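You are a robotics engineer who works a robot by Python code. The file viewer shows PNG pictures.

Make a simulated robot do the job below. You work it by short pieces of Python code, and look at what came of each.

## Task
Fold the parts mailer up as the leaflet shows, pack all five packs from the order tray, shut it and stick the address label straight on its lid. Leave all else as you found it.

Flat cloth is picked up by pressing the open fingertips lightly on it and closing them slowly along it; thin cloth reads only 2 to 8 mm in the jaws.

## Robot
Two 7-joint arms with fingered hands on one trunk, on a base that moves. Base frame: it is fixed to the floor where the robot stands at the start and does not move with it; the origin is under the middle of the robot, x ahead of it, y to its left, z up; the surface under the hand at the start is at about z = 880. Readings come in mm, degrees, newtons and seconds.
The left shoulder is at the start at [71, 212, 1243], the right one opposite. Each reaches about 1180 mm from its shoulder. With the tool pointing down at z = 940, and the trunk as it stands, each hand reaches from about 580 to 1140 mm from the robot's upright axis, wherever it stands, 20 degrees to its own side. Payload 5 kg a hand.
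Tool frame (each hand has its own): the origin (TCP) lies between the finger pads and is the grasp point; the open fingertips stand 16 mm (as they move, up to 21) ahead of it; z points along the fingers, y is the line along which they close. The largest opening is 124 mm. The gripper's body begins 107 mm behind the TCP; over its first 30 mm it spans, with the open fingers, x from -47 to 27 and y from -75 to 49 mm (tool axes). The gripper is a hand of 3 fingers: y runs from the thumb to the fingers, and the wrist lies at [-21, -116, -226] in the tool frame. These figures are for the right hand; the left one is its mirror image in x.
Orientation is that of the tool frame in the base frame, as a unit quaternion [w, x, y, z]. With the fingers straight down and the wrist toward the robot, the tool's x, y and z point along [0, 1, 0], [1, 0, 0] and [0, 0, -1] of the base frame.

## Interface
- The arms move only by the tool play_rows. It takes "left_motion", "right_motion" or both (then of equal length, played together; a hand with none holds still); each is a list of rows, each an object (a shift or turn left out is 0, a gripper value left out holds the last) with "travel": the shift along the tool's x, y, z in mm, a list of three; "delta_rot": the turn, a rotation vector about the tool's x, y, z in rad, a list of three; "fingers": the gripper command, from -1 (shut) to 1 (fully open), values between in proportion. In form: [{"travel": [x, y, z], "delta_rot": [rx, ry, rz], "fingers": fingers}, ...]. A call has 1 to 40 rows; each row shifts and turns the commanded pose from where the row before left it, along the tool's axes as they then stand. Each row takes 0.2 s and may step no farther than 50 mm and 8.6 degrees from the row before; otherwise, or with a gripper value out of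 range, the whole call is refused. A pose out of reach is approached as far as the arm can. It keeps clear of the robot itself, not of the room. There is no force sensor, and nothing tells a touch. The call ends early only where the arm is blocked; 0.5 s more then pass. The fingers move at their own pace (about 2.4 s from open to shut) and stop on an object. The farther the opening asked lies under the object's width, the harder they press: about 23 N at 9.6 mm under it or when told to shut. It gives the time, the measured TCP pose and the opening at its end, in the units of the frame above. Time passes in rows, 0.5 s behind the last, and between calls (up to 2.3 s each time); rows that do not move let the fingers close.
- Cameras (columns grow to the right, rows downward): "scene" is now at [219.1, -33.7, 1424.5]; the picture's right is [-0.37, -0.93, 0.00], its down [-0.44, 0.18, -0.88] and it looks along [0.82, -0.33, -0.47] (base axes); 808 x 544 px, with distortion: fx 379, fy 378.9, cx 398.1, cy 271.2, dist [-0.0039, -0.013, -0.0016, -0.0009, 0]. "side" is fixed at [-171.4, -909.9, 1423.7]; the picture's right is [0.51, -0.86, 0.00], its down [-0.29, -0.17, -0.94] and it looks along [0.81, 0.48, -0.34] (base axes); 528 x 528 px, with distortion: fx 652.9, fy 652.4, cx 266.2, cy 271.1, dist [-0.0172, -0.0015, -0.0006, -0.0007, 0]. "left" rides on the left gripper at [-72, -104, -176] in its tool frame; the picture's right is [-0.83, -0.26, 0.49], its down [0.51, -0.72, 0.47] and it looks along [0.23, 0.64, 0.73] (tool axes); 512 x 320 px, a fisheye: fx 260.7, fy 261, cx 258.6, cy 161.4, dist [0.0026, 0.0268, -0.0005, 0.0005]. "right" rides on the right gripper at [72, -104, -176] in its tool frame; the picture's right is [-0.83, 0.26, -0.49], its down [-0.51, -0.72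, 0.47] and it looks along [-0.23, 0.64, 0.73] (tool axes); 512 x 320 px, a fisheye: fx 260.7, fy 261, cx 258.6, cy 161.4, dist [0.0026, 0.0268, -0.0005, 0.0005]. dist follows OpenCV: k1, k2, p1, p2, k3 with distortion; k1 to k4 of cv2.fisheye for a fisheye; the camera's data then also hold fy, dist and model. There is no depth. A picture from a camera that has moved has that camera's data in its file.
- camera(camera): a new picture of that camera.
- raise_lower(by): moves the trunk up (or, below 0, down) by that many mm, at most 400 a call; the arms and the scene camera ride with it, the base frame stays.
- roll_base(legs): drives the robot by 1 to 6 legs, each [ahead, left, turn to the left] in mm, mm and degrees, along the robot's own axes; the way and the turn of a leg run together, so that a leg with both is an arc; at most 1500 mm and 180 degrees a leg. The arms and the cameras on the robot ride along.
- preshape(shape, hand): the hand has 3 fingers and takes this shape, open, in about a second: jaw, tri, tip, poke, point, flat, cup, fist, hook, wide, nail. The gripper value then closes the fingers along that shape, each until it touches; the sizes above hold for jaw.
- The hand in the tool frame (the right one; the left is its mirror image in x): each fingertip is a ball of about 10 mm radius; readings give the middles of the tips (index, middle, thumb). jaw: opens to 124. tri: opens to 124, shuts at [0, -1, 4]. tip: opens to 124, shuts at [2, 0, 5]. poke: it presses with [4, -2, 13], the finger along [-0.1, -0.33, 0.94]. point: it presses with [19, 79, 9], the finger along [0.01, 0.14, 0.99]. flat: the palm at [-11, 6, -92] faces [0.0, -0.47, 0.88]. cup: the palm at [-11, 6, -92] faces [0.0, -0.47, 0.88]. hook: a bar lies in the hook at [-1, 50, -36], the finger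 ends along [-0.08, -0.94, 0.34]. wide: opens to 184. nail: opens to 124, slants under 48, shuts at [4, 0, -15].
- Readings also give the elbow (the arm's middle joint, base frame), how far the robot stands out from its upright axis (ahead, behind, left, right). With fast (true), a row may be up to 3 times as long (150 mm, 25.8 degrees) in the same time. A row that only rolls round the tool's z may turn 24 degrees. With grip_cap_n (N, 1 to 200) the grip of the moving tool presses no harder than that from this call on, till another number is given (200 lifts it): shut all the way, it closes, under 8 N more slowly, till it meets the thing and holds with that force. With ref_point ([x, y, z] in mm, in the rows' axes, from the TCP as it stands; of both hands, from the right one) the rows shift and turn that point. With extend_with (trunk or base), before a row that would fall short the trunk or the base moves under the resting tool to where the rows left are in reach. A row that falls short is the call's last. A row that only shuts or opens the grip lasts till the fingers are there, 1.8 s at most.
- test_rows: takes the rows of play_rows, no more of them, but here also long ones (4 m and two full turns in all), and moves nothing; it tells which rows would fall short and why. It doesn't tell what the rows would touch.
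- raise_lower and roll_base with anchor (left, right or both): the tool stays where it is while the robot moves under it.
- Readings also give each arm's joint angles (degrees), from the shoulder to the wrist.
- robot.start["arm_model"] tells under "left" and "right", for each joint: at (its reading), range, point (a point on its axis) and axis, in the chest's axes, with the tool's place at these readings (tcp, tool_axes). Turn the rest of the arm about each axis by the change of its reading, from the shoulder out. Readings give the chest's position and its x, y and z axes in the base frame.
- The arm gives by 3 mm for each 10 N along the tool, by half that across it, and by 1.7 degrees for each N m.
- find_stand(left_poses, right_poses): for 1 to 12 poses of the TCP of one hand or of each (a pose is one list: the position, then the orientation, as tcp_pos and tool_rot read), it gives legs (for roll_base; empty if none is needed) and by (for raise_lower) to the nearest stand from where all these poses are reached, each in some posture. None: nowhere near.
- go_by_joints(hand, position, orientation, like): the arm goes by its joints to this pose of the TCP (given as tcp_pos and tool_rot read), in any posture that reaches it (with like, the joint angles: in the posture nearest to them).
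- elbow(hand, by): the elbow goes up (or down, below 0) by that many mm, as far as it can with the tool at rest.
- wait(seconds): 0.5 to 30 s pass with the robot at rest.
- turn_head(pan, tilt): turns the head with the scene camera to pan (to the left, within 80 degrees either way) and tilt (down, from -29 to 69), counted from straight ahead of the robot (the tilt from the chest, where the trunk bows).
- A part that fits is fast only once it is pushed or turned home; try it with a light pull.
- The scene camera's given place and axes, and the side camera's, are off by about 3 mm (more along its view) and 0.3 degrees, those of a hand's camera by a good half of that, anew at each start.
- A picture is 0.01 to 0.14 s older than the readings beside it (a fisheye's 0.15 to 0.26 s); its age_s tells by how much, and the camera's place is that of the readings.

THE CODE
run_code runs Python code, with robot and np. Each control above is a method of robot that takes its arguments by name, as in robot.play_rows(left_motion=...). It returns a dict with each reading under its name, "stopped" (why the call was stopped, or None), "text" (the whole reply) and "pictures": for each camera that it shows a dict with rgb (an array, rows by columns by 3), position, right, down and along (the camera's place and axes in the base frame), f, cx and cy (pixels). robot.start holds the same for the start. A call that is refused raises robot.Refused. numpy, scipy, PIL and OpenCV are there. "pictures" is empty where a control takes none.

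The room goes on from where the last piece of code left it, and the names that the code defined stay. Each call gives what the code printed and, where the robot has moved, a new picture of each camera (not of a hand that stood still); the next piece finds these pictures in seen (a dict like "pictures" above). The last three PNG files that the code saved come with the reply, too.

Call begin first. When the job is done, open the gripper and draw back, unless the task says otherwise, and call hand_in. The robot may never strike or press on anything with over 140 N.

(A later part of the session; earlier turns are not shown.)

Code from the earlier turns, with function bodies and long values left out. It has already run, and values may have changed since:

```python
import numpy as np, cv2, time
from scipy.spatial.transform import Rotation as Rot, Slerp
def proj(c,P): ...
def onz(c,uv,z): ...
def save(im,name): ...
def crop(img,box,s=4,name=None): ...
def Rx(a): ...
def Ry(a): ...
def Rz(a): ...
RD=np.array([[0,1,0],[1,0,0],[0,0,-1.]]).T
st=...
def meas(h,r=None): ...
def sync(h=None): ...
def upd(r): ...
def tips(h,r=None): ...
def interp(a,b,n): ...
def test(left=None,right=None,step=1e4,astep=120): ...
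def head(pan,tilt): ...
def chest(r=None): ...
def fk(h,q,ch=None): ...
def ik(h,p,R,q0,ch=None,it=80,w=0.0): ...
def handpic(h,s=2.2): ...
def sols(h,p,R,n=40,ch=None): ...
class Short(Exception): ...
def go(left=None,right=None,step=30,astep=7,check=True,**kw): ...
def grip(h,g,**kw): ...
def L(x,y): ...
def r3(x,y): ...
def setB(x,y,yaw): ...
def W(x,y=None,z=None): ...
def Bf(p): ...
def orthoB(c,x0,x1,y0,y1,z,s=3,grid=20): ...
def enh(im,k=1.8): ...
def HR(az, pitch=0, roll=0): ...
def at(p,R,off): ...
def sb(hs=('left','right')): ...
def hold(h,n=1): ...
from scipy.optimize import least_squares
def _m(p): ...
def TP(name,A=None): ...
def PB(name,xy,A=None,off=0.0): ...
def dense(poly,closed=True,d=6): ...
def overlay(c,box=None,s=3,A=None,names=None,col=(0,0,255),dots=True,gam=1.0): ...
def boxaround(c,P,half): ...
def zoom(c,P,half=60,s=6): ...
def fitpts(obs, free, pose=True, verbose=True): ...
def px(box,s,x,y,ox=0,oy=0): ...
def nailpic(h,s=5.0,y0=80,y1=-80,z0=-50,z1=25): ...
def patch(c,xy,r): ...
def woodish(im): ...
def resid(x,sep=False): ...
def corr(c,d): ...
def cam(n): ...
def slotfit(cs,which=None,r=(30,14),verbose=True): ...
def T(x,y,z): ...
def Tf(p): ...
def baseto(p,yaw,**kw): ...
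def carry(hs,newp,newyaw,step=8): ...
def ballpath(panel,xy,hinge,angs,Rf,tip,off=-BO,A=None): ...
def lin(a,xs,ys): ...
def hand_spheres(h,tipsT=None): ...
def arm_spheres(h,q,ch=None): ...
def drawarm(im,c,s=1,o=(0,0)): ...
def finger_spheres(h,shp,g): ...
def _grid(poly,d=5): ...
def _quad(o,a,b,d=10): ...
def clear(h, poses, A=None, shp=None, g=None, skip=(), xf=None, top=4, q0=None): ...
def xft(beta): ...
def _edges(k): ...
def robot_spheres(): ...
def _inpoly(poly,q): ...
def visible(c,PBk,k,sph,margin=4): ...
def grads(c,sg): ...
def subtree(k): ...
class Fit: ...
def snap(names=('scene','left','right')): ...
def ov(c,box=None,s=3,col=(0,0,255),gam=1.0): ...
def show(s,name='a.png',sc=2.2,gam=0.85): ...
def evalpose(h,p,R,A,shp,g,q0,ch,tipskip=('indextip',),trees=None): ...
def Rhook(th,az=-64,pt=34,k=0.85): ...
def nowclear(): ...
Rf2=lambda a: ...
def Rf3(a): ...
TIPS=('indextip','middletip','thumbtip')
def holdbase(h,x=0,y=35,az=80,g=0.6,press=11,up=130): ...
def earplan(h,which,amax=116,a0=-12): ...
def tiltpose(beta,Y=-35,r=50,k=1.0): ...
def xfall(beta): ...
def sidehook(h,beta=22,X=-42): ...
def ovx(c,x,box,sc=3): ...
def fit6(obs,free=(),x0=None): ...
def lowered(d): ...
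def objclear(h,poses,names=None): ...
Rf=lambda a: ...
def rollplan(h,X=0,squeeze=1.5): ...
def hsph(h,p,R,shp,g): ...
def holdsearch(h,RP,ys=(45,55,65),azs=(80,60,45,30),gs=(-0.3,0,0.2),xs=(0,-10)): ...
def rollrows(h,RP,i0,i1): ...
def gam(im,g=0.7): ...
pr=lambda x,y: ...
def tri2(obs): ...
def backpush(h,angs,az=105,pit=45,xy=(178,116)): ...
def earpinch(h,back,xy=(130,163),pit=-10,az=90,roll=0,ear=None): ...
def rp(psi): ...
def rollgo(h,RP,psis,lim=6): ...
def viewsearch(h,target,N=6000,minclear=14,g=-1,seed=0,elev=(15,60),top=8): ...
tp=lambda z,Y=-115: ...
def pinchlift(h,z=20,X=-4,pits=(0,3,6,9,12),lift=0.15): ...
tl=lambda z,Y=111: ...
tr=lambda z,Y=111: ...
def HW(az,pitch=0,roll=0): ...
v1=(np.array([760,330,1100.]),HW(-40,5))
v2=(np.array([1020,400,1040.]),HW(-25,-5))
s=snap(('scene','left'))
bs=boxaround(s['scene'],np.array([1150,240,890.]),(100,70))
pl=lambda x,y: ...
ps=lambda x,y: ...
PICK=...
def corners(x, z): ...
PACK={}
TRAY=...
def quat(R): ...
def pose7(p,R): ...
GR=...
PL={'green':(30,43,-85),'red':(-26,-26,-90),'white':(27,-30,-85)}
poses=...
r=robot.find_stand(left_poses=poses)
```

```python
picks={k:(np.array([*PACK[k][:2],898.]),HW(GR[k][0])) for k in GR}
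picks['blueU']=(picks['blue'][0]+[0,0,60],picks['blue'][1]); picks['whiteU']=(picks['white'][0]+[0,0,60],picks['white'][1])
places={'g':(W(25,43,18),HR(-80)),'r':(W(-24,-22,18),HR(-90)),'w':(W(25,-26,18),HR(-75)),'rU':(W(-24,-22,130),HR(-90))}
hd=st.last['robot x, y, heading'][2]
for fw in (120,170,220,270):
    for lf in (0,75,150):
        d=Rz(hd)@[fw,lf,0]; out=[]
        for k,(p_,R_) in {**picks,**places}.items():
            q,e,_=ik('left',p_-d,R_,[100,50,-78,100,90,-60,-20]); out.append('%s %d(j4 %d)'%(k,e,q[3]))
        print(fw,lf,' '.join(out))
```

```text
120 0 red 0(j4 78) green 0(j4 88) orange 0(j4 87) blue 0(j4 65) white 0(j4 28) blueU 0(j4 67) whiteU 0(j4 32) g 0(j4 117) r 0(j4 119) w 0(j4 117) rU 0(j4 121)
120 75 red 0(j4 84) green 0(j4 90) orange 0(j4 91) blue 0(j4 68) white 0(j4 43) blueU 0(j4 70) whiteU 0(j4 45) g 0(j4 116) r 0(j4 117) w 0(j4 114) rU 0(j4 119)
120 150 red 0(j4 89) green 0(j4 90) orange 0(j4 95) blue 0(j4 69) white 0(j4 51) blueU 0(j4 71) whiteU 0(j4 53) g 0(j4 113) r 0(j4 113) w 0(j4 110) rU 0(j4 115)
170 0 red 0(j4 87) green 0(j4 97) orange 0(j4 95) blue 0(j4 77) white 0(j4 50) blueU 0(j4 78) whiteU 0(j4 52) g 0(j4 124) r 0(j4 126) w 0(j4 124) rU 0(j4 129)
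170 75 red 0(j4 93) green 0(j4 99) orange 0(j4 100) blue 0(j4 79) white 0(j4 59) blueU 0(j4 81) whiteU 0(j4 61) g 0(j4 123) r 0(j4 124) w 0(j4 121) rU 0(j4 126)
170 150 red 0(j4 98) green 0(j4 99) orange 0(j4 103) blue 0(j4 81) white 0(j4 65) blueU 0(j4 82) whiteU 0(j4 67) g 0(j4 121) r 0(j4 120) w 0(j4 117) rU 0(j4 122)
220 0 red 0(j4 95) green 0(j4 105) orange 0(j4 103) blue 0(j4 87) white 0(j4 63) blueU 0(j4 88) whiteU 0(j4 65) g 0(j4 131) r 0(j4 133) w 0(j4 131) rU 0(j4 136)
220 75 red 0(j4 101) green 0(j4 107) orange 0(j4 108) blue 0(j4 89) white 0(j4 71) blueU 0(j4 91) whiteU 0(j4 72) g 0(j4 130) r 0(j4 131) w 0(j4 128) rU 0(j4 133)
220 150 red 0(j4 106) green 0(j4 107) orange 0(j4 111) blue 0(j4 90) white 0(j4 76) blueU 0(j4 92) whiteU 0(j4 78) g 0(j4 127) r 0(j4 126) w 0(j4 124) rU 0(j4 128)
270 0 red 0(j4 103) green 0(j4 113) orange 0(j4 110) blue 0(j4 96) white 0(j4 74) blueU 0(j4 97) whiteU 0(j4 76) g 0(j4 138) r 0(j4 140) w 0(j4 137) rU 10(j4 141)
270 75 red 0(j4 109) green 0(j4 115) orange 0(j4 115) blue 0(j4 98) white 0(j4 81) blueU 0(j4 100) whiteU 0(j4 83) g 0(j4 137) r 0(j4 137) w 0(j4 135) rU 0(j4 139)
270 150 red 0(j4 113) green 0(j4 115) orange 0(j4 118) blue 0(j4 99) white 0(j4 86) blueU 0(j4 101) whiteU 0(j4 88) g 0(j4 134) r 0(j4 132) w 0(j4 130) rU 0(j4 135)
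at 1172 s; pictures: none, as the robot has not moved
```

```python
park=(W(-90,-330,230),HR(65,5)); print(test(right=[park])[:60]); objclear('right',interp(st.cmd['right'],park,5))
go(right=[park],step=30)
r=upd(robot.roll_base(legs=[[170,75,0]],anchor='both')); sync(); print(r['stopped'],r['robot x, y, heading']); head(12,50); sb(); nowclear()
s=snap(); f=Fit(s.values()); f.refine(['front','back'],pose=True)
def ovpack(c,box,sc,names=None):
    im=crop(c['rgb'],box,sc).copy()
    for k in (names or PACK):
        C=corners(PACK[k],PACK[k][5]); uv=(proj(c,C)-np.array(box[:2])+0.5)*sc-0.5
        for u in uv: cv2.drawMarker(im,(int(round(u[0])),int(round(u[1]))),(255,0,255),cv2.MARKER_CROSS,9,1)
    return im
bs=boxaround(s['scene'],np.array([1130,220,890.]),(90,70))
save(np.hstack([ovpack(s['scene'],bs,6),ovpack(s['left'],(230,20,440,230),4)]),'a.png')
```

```text
every row is in reach
right fingertips at the last pose, as 
right {'leaflet': (299, 'middletip', 0), 'disp': (194, 'thumbtip', 0), 'table(arm)': (285, 'fore', 0)}
None [224.8, 54.0, -12.3]
L B [206.2 520.6 159.6] err [ 0.5 -0.3 -0.5] 0.0deg open 81.5 tipsB [[249.1, 497.1, 149.8], [257.9, 521.3, 150.3], [157.2, 534.9, 159.7]] j [104, 79, -72, 101, 84, -64, 9]
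R B [ -90.6 -325.6  230.3] err [0.5 2.3 0. ] 0.0deg open 81.4 tipsB [[-77.9, -276.1, 229.3], [-55.9, -286.6, 229.7], [-111.8, -371.8, 221.9]] j [97, 96, -60, 126, 125, -64, -44]
left table 215 thenar {'leaflet': 757, 'disp': 912} elbow [556.6, 673.9, 1227.3]
right table 278 thenar {'leaflet': 426, 'disp': 269} elbow [135.6, -629.3, 1265.9]
B [745.7 -85.4] -7.49 T [107.   37.5] {'front': (89.0, np.float64(0.94)), 'back': (85.5, np.float64(0.88))} score 0.79
at 1179 s; pictures: scene, right, left, side, a.png
```

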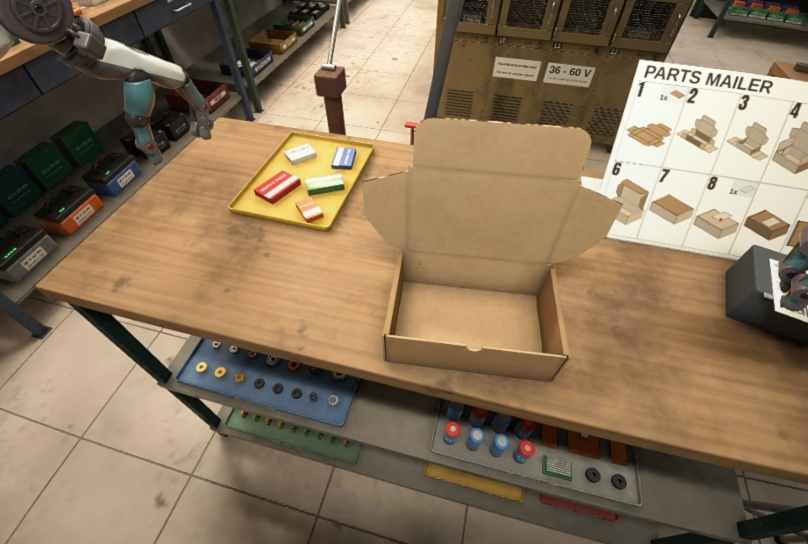

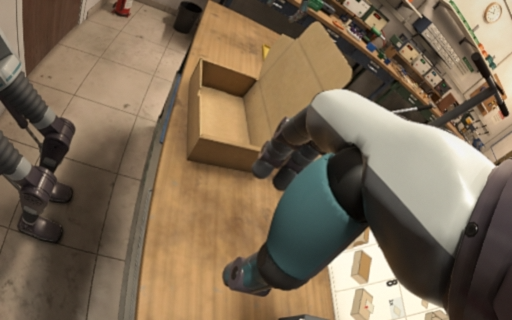

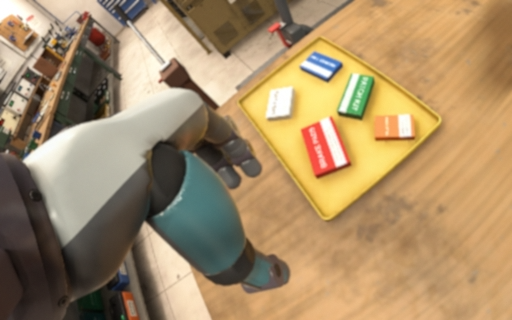

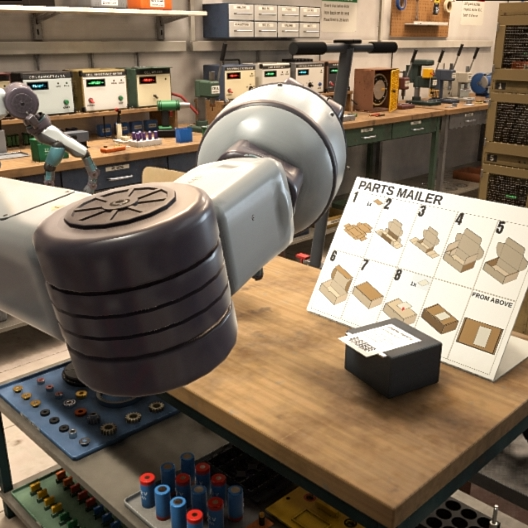

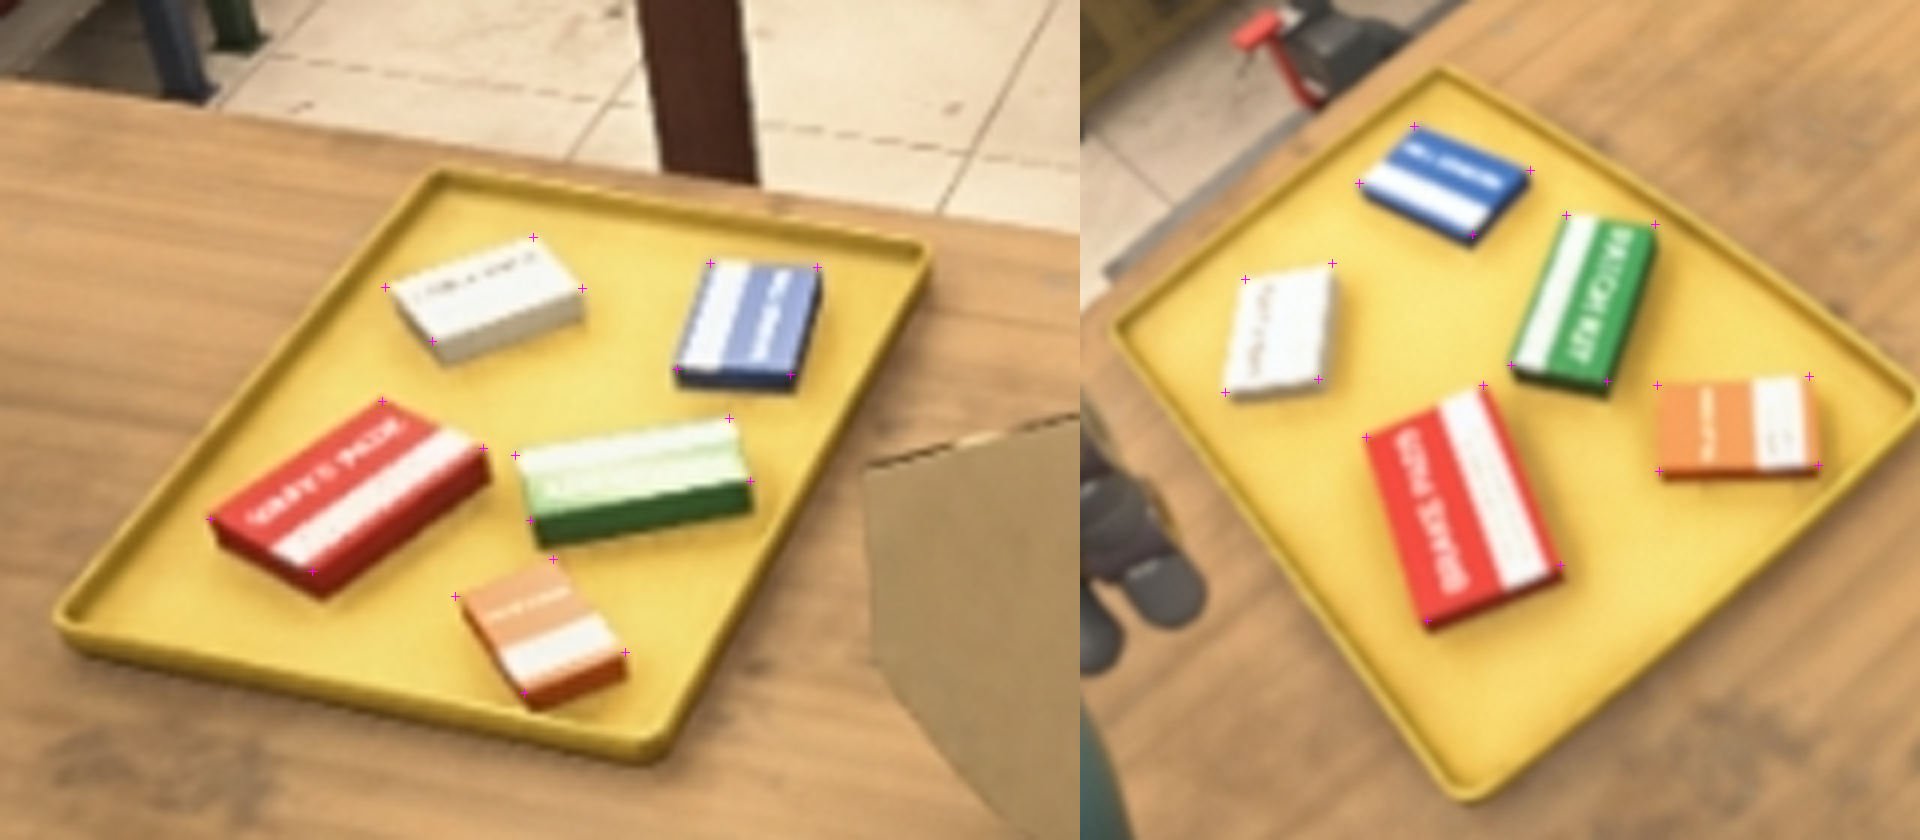

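```python
def gpose(k,z,az=None):
    R=HW(GR[k][0] if az is None else az); return (at([*PACK[k][:2],z],R,[2,0,0]),R)
def gof(wd): return float(np.clip(wd/62-1,-1,1))
def hoverpack(k,extra=20,z=935):
    g=gof(GR[k][1]+extra); a=gpose(k,1010); b=gpose(k,z)
    clear('left',interp(st.cmd['left'],a,6),g=g,top=2)
    go(left=[a+(g,)],step=35); grip('left',g); go(left=[b],step=20); hold('left',2)
    global s; s=snap(('scene','left')); c=s['left']; box=boxaround(c,np.array([*PACK[k][:2],895.]),(110,100)); im=ovpack(c,box,4)
    p,R=meas('left')
    for t in tips('left'):
        u=(proj(c,[t[0],t[1],894.5])-np.array(box[:2])+0.5)*4-0.5; cv2.circle(im,(int(u[0]),int(u[1])),6,(255,0,0),2)
    bs=boxaround(s['scene'],np.array([*PACK[k][:2],900.]),(60,50))
    save(np.hstack([im,ovpack(s['scene'],bs,8)]),'a.png'); print('err',(p-st.cmd['left'][0]).round(1),st.last['left_joint angles'])
hoverpack('green')
```

```text
left clear: [('indextip/table', 114, 5), ('middletip/table', 115, 5)]
err [-0.2  0.2  0.7] [100.2, 51.7, -77.6, 99.3, 43.7, -81.8, 77.7]
at 1184 s; pictures: scene, left, side, a.png
```

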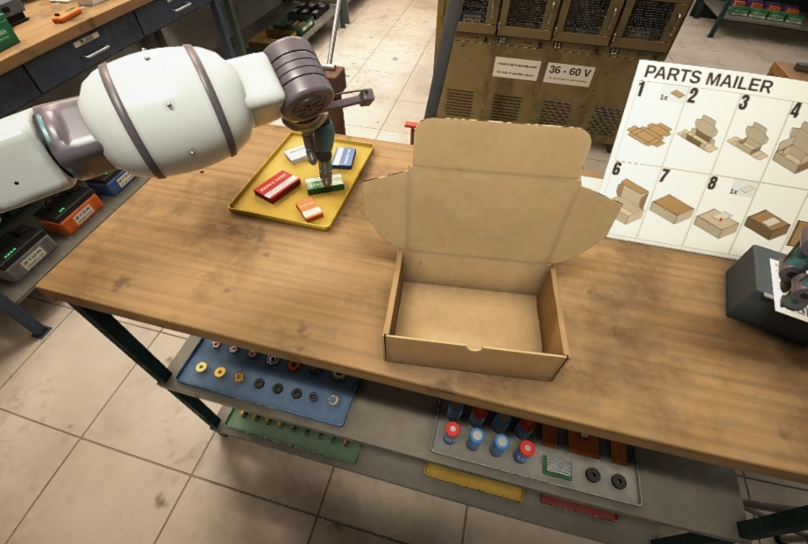

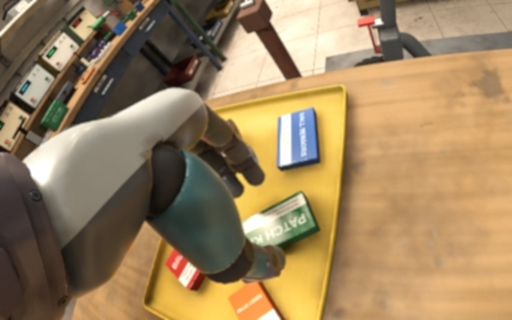

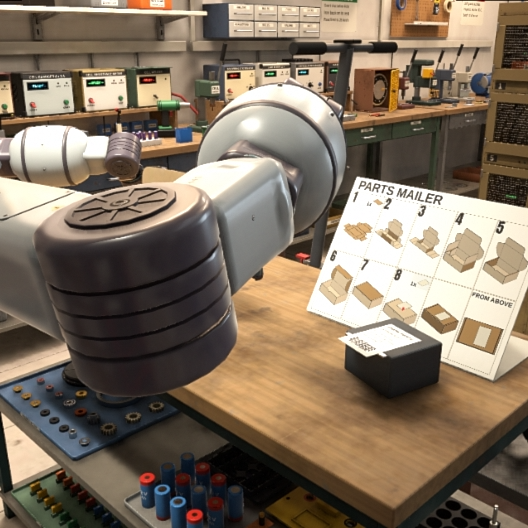

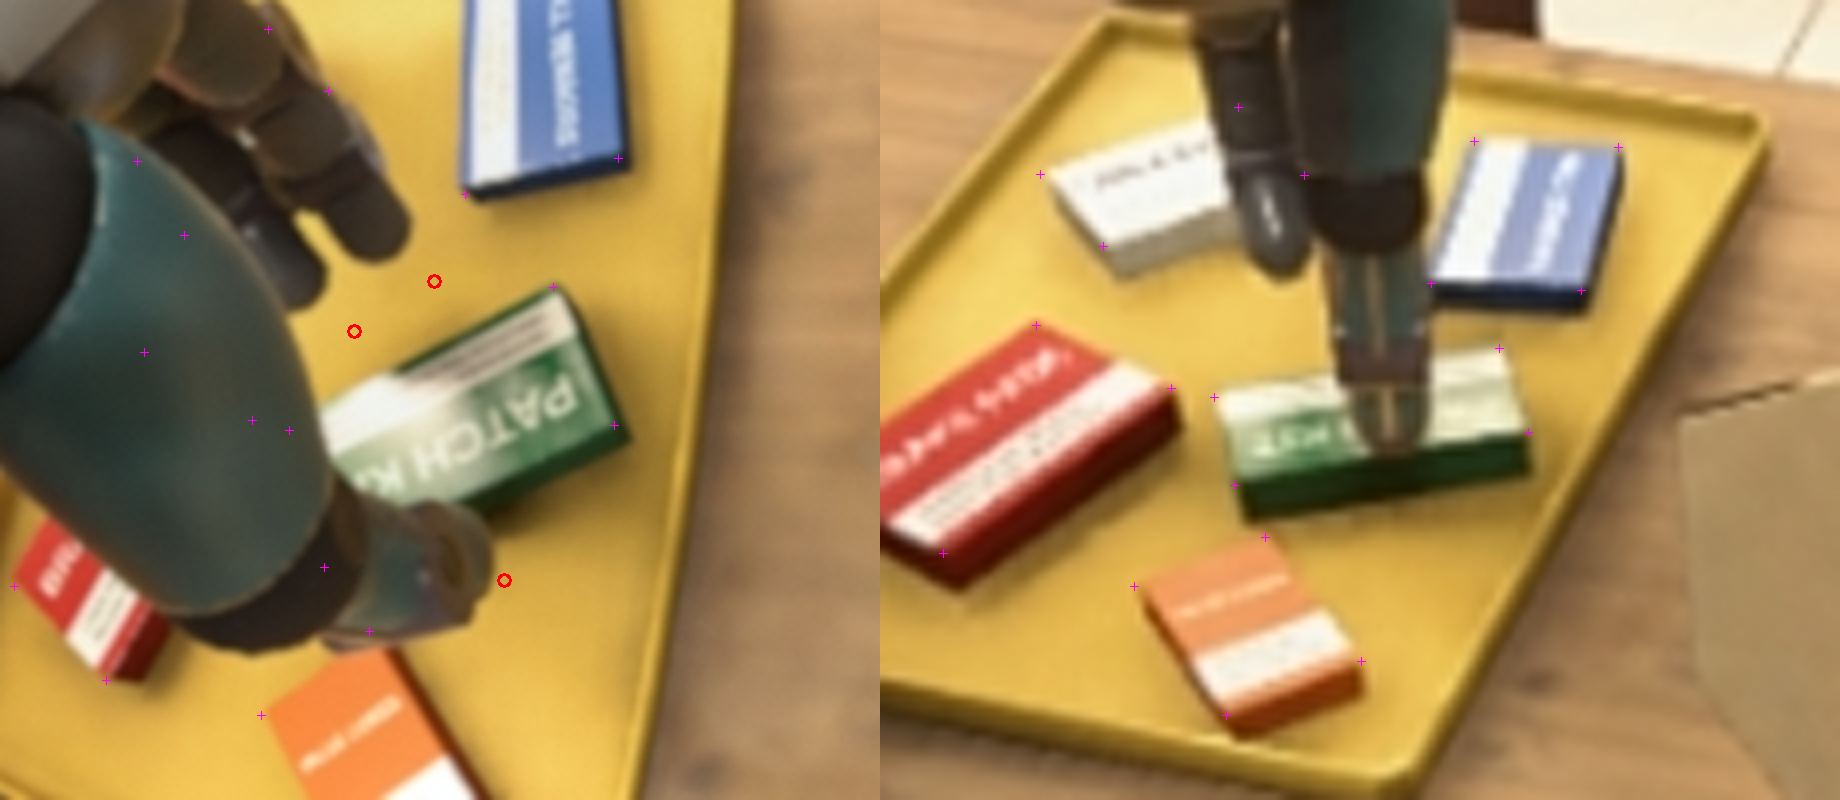

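```python
def grabpack(k,z=898,cap=12):
    go(left=[gpose(k,908)],step=10); go(left=[gpose(k,z)],step=3,check=False); hold('left',1)
    print('down err',(meas('left')[0]-st.cmd['left'][0]).round(1),'tips z',tips('left')[:,2].round(1))
    grip('left',-1,grip_cap_n=cap); hold('left',3); print('closed',st.last['left_opening'],tips('left').round(1).tolist())
    st.zgrab=meas('left')[0][2]
    go(left=[gpose(k,925)],step=6,check=False); go(left=[gpose(k,990)],step=20); print('lifted',st.last['left_opening'])
    global s; s=snap(('scene','left'))
    save(np.hstack([crop(s['left']['rgb'],(160,100,380,300),4),crop(s['scene']['rgb'],boxaround(s['scene'],np.array([*PACK[k][:2],960.]),(75,66)),6.07)[:800]]),'a.png')
grabpack('green')
```

```text
down err [ 1.2 -1.3  2.5] tips z [895.2 895.6 897.7]
closed 35.1 [[1122.1, 177.0, 894.4], [1115.5, 200.2, 894.3], [1067.0, 169.7, 897.2]]
lifted 35.0
at 1191 s; pictures: scene, left, side, a.png
```

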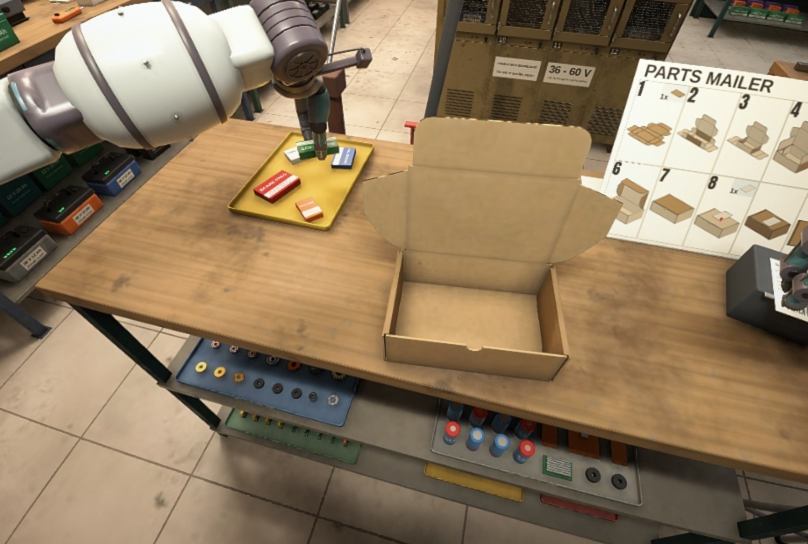

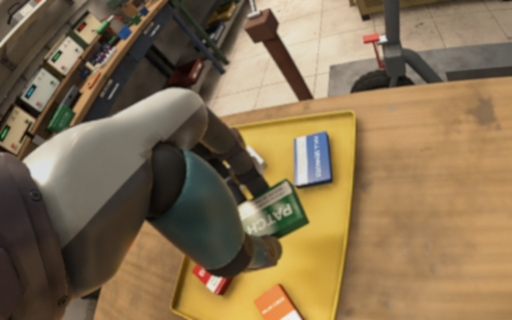

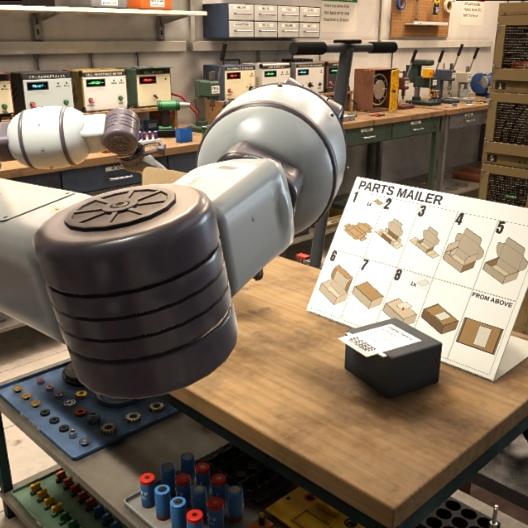

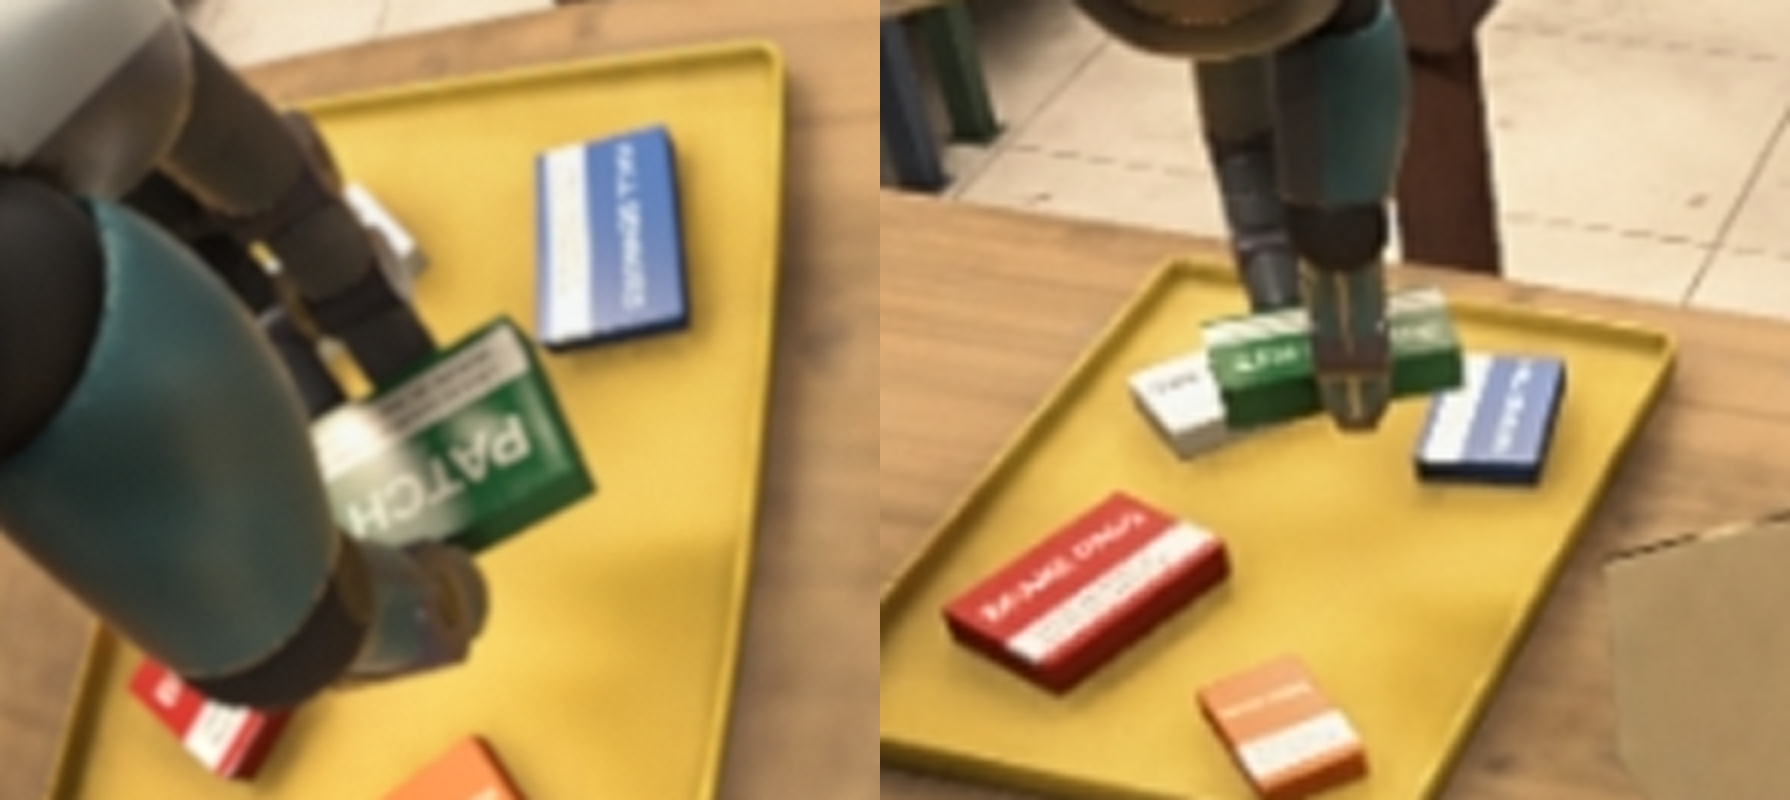

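```python
def toboxpath(X,Y,az,z):
    R=HR(az); tgt=at(W(X,Y,z),R,[2,0,0])
    return [(W(150,360,150),HR(-30)),(W(-10,260,150),HR(-60)),(tgt+[0,0,125-z]+st.BR@[min(0,5-X),0,0],R),(tgt+[0,0,95-z],R),(tgt+[0,0,12],R),(tgt,R)]
def placepack(k,X,Y,az,z=19,rel=9,dry=False):
    wp=toboxpath(X,Y,az,z); g=gof(GR[k][1]+rel); pth=interp(st.cmd['left'],wp[0],4)+sum([interp(a,b,4) for a,b in zip(wp[:-1],wp[1:])],[])
    clear('left',pth,g=g,skip=[(t,b) for t in TIPS+('index1','middle1','thumb1') for b in ('base','table')],top=5)
    if dry: print(test(left=wp)[:100]); return
    go(left=wp[:3],step=30); go(left=wp[3:5],step=15); go(left=wp[5:],step=3,check=False); hold('left',1); sb('left')
    grip('left',g); hold('left',2); print('released',st.last['left_opening'])
    go(left=[wp[4]],step=4,check=False); go(left=[wp[3],wp[2]],step=15); go(left=[wp[1]],step=30); hold('left',1)
    global s; s=snap(); f=Fit(s.values()); f.refine([],pose=True)
    save(np.hstack([crop(s['scene']['rgb'],boxaround(s['scene'],W(0,0,40),(120,80)),4.5),crop(s['left']['rgb'],(230,0,470,240),3)]),'a.png')
placepack('green',27,41,-80,dry=True)
```

```text
left clear: [('thumb0/tL', 8, 23), ('thumb0/iL', 8, 23), ('thumb0/eBL', 9, 23), ('thenar/tL', 10, 23), ('thenar/iL', 10, 23)]
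every row is in reach
left fingertips at the last pose, as now bent (base frame): [[769.0, -73.0, 89
at 1191 s; pictures: scene, side
```

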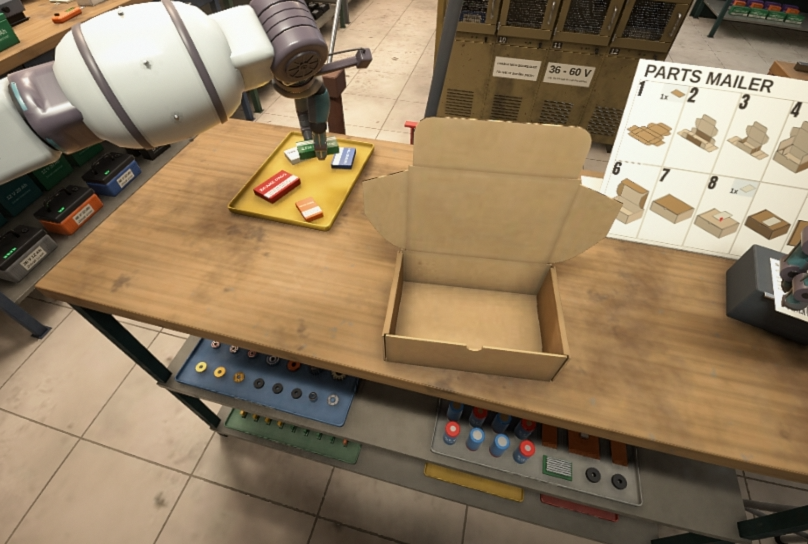

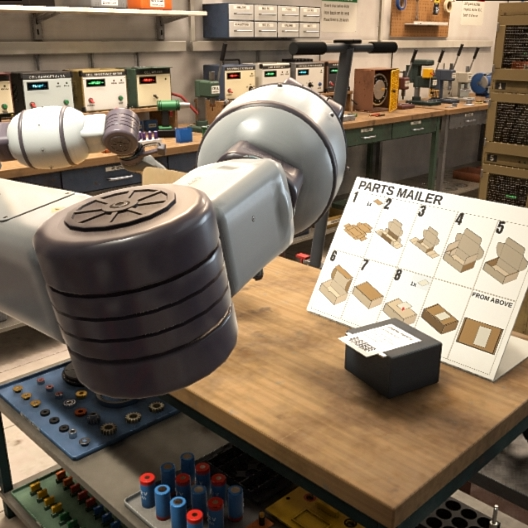

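```python
placepack('green',27,41,-80)
```

```text
left clear: [('thumb0/tL', 8, 23), ('thumb0/iL', 8, 23), ('thumb0/eBL', 9, 23), ('thenar/tL', 10, 23), ('thenar/iL', 10, 23)]
L B [25.8 40.5 19. ] err [ 0.8 -0.2  0. ] 0.1deg open 34.5 tipsB [[21.5, 15.9, 13.9], [45.3, 19.7, 13.9], [20.5, 71.4, 16.9]] j [96, 48, -82, 123, 75, -54, -2]
released 47.7
B [746.7 -83.9] -8.01 T [107.6  39.2] {} score 0.73
at 1207 s; pictures: scene, left, side, a.png
```

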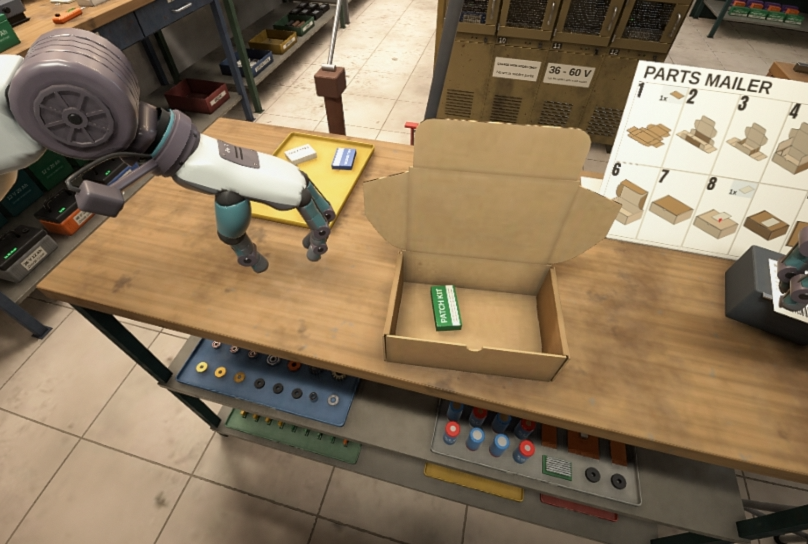

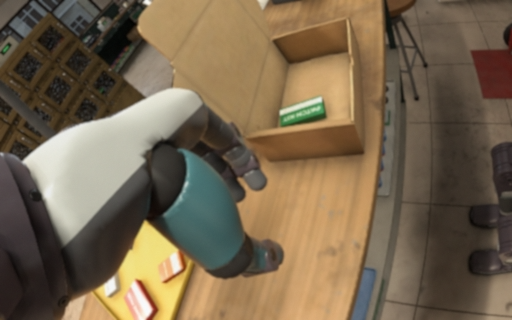

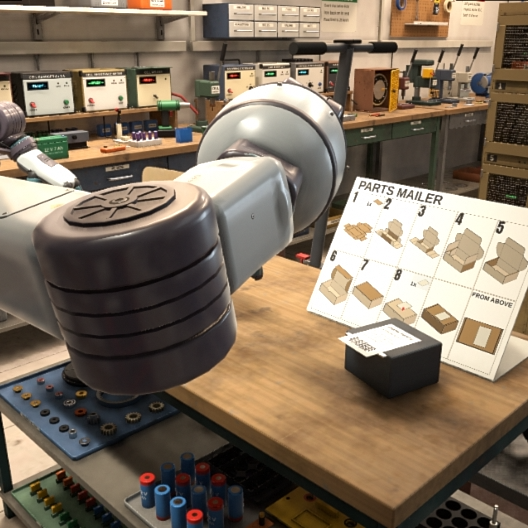

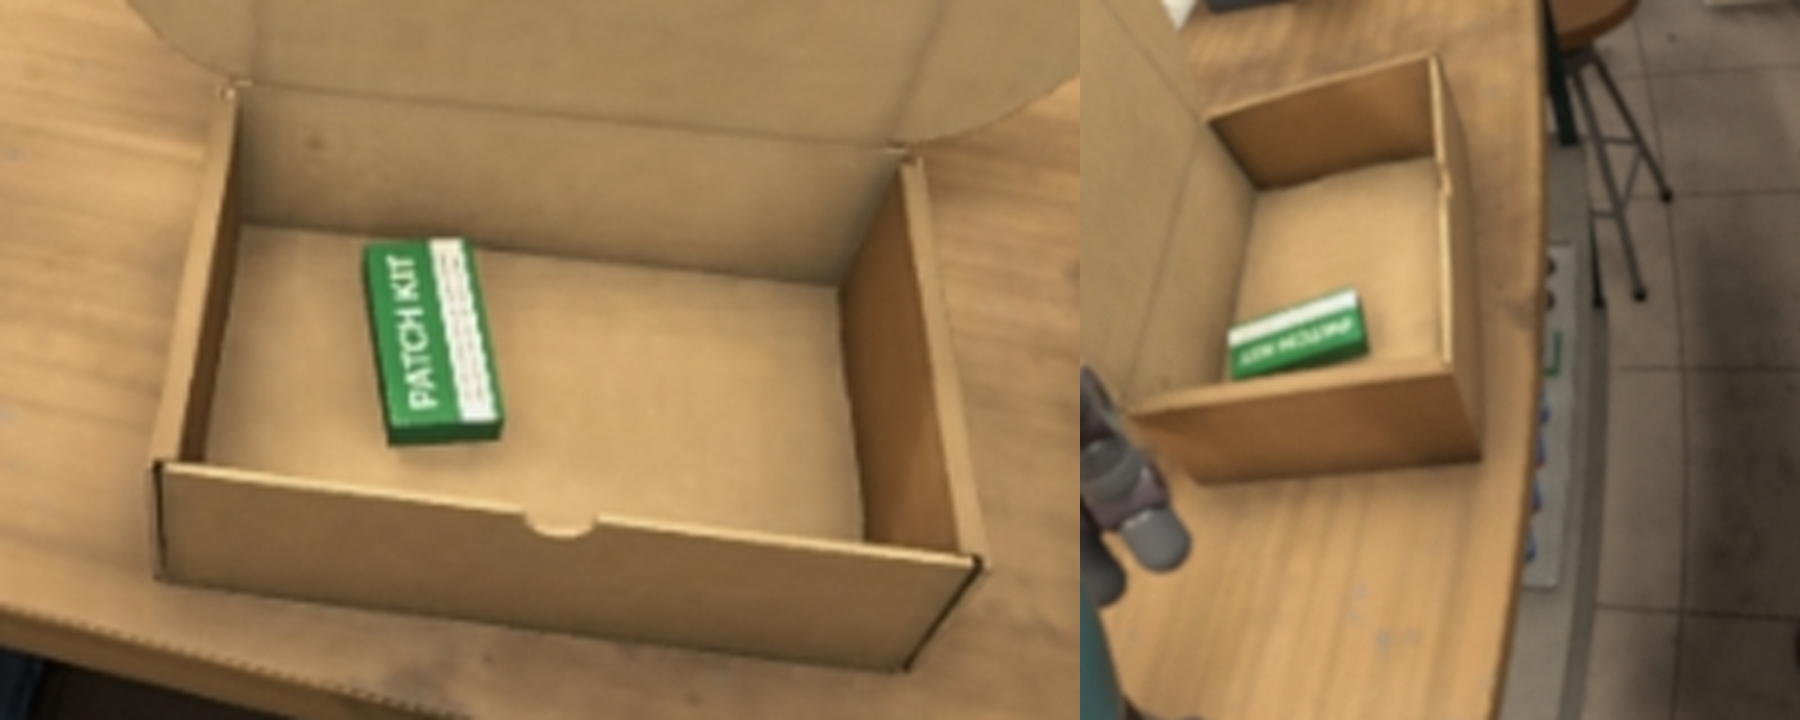

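```python
R_=HR(-84); grip('left',-1)
wp=[(W(5,-12,125),R_),(W(22,-12,90),R_),(W(22,-12,21),R_),(W(24,24,21),R_),(W(22,10,24),R_),(W(20,10,90),R_),(W(5,10,125),R_),(W(-10,260,150),HR(-60))]
clear('left',interp(st.cmd['left'],wp[0],5)+sum([interp(a,b,3) for a,b in zip(wp[:-1],wp[1:])],[]),skip=[(t,b) for t in TIPS+('index1','middle1','thumb1') for b in ('base','table')],top=4)
go(left=wp[:2],step=30); go(left=wp[2:3],step=15); go(left=wp[3:5],step=5,check=False); go(left=wp[5:],step=25)
go(left=[(W(150,360,150),HR(-30))],step=35)
hoverpack('red')
```

```text
left clear: [('wristj/tuck', -2, 10), ('wristj/lid', 1, 10), ('wristj/wL', 4, 10), ('wrist/lid', 23, 13)]
left clear: [('middletip/table', 115, 5), ('indextip/table', 115, 5)]
err [ 0.3 -1.7 -0.7] [97.2, 66.1, -74.5, 94.3, 78.0, -51.1, 6.7]
at 1225 s; pictures: scene, left, side, a.png
```

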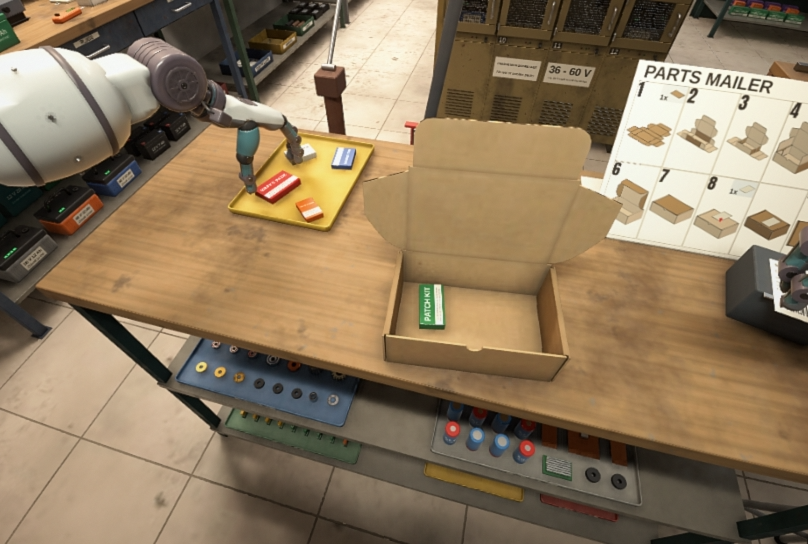

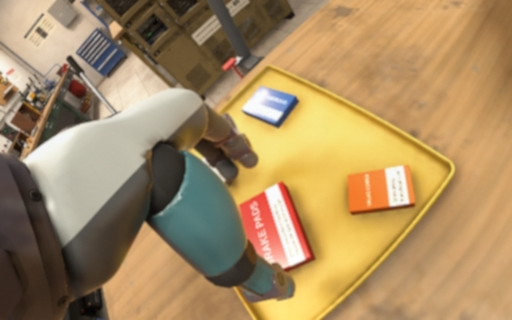

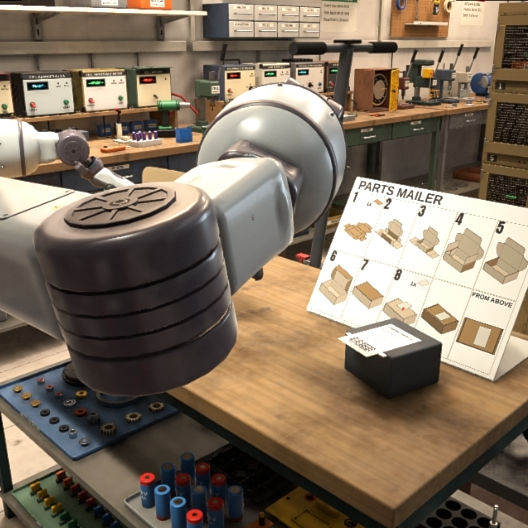

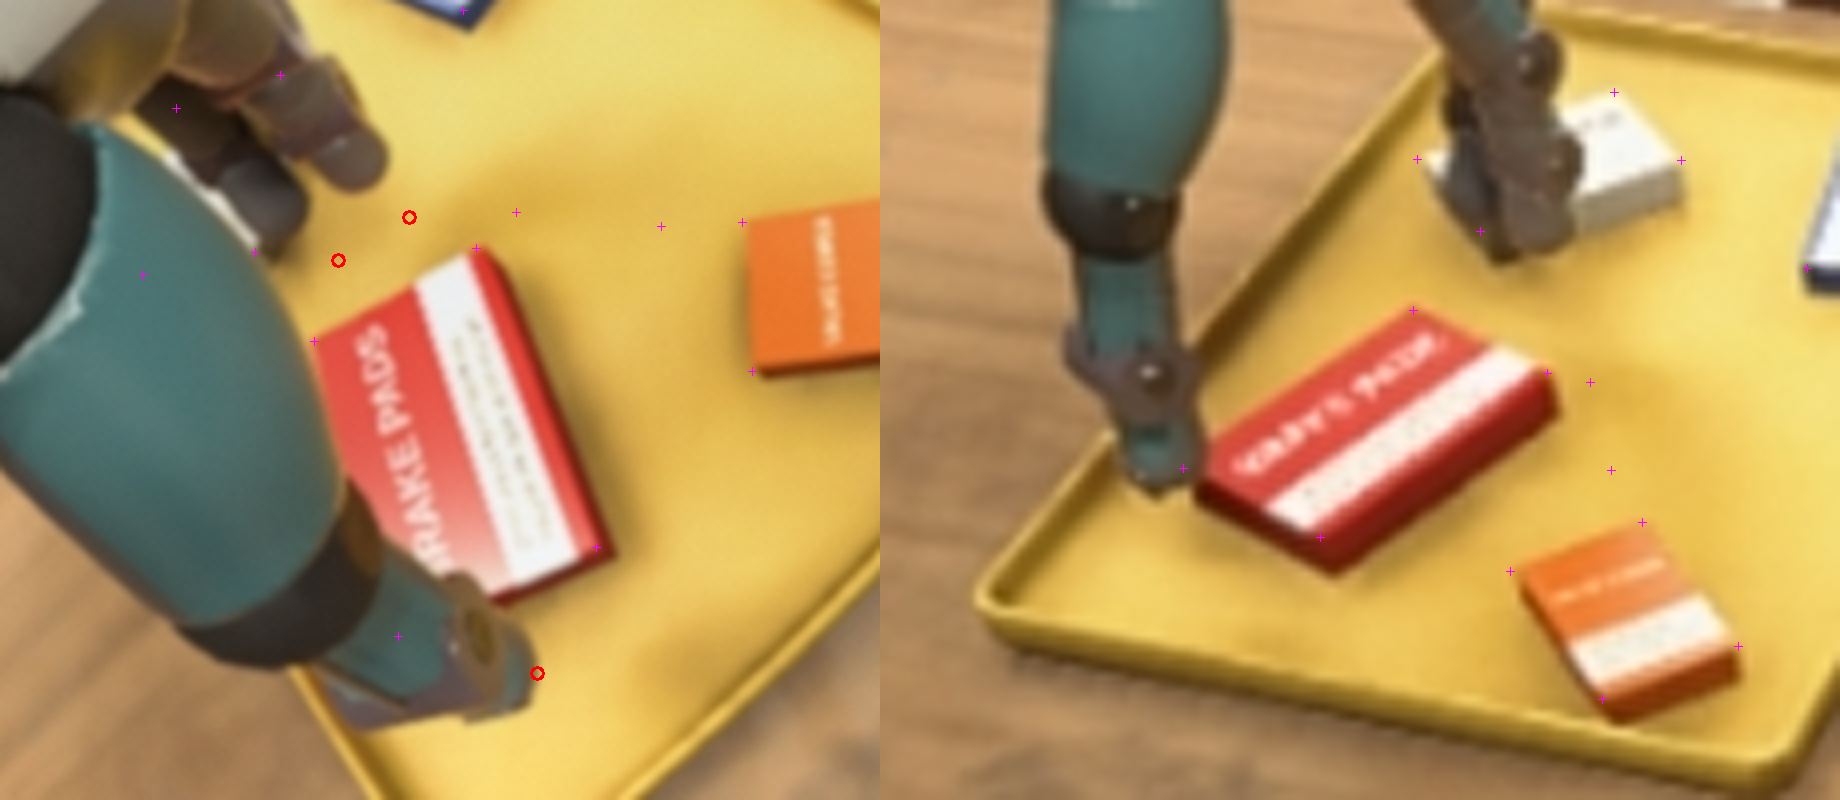

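```python
grabpack('red',z=899)
placepack('red',-25,-16,-90,dry=True)
```

```text
down err [-0.  -1.4  0.4] tips z [895.3 895.9 895.8]
closed 78.8 [[1123.4, 245.2, 893.6], [1137.9, 264.0, 894.5], [1044.9, 307.4, 894.6]]
lifted 78.9
left clear: [('middle0/eFR', 12, 23), ('middle0/iR', 14, 23), ('middle0/tR', 14, 20), ('middle1/eFR', 14, 21), ('middle1/iR', 16, 23)]
every row is in reach
left fingertips at the last pose, as now bent (base frame): [[703.0, -144.0, 8
at 1232 s; pictures: scene, left, side, a.png
```

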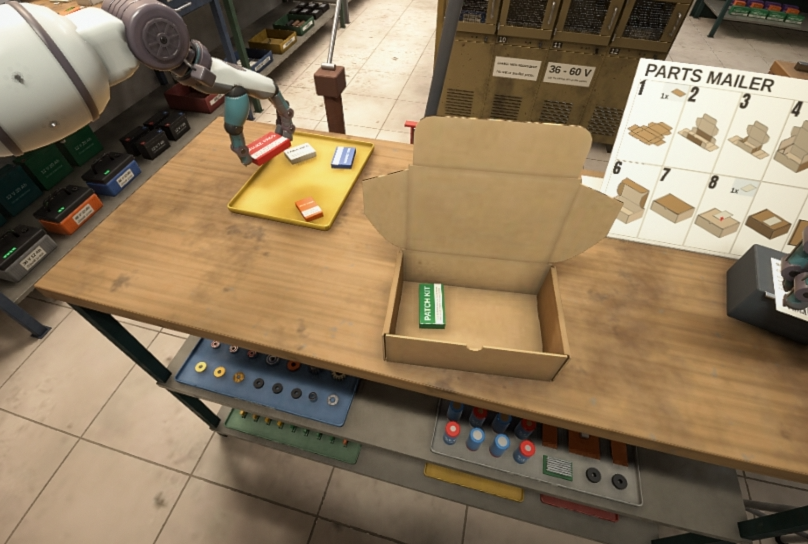

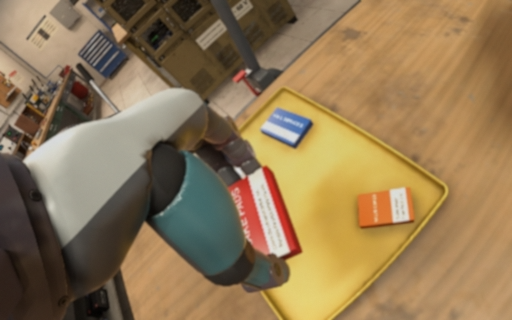

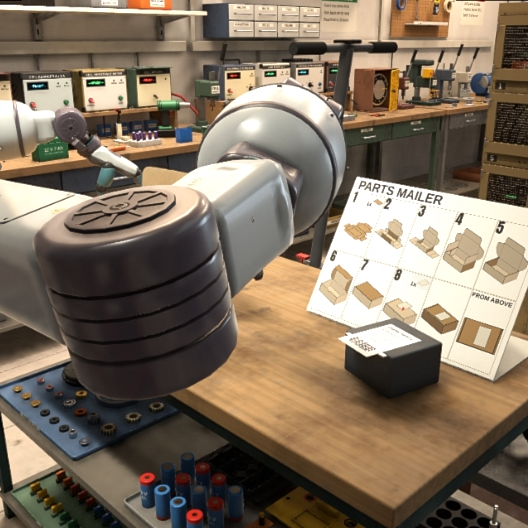

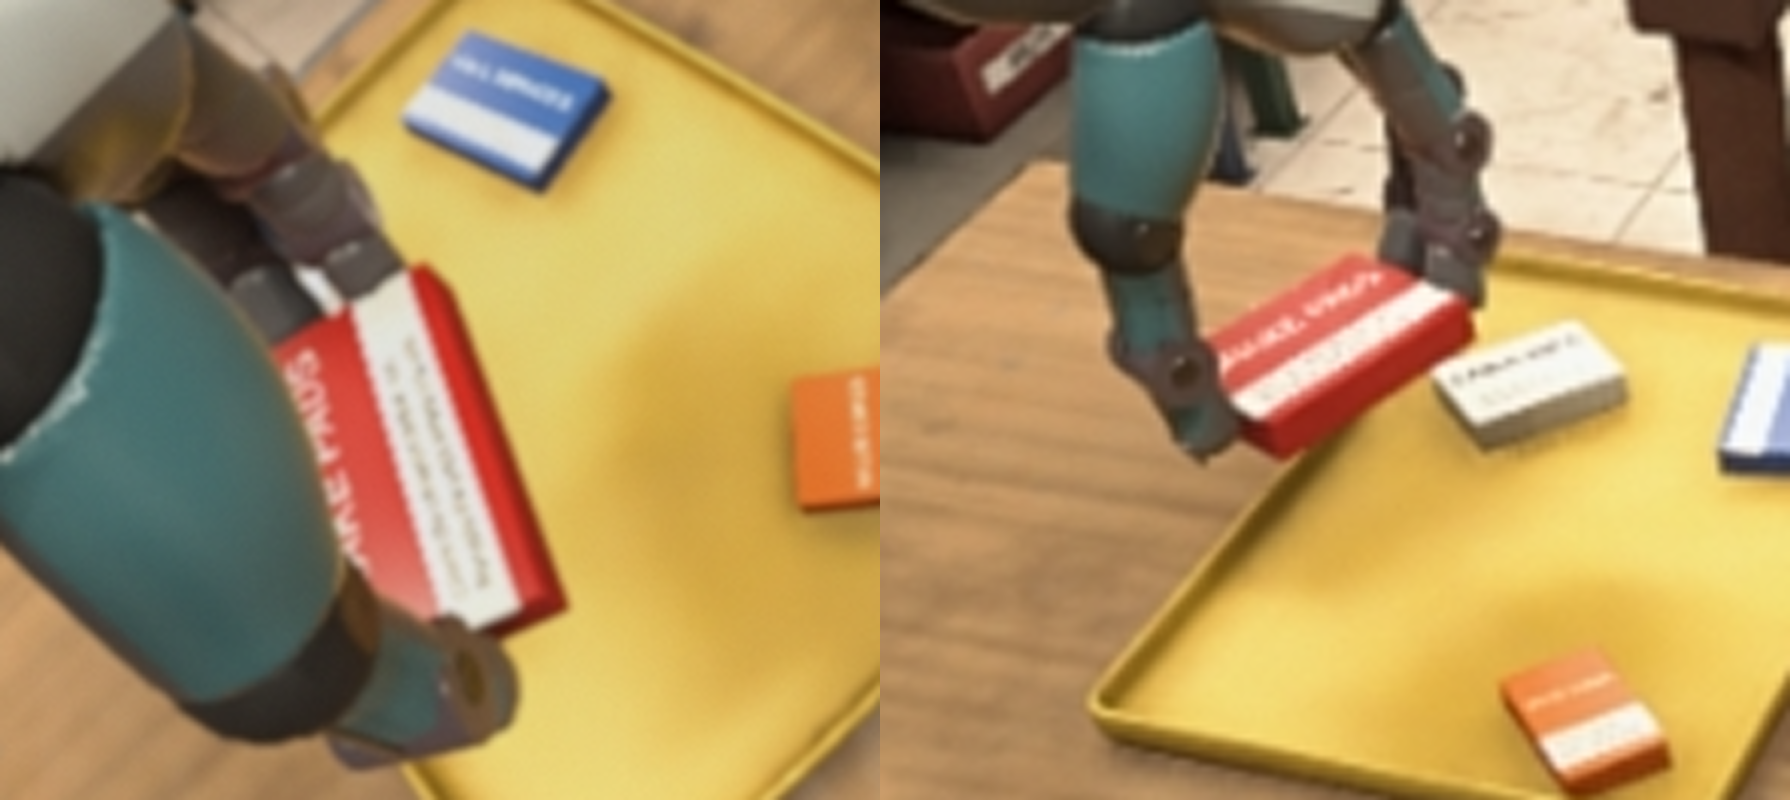

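```python
placepack('red',-25,-20,-90,z=18)
im1=crop(s['scene']['rgb'],boxaround(s['scene'],W(0,0,40),(120,80)),4.5); save(im1,'b.png')
go(left=[(W(150,360,150),HR(-30))],step=35); hoverpack('white')
```

```text
left clear: [('middle0/eFR', 8, 23), ('middle0/iR', 10, 23), ('middle0/tR', 10, 19), ('middle1/eFR', 10, 21), ('middle1/iR', 12, 23)]
L B [-27.6 -20.2  18.1] err [-0.6 -0.2  0.1] 0.3deg open 78.9 tipsB [[-35.0, -69.7, 13.7], [-11.8, -70.2, 13.2], [-27.3, 30.3, 14.4]] j [96, 42, -84, 125, 76, -55, -5]
released 91.9
B [746.7 -84.4] -8.01 T [107.7  38.8] {} score 0.76
left clear: [('indextip/table', 115, 5), ('middletip/table', 115, 5)]
err [ 2.1 -0.1 -1.6] [100.9, 47.2, -70.5, 59.5, 98.8, -60.6, -38.7]
at 1254 s; pictures: scene, left, side, b.png, a.png
```

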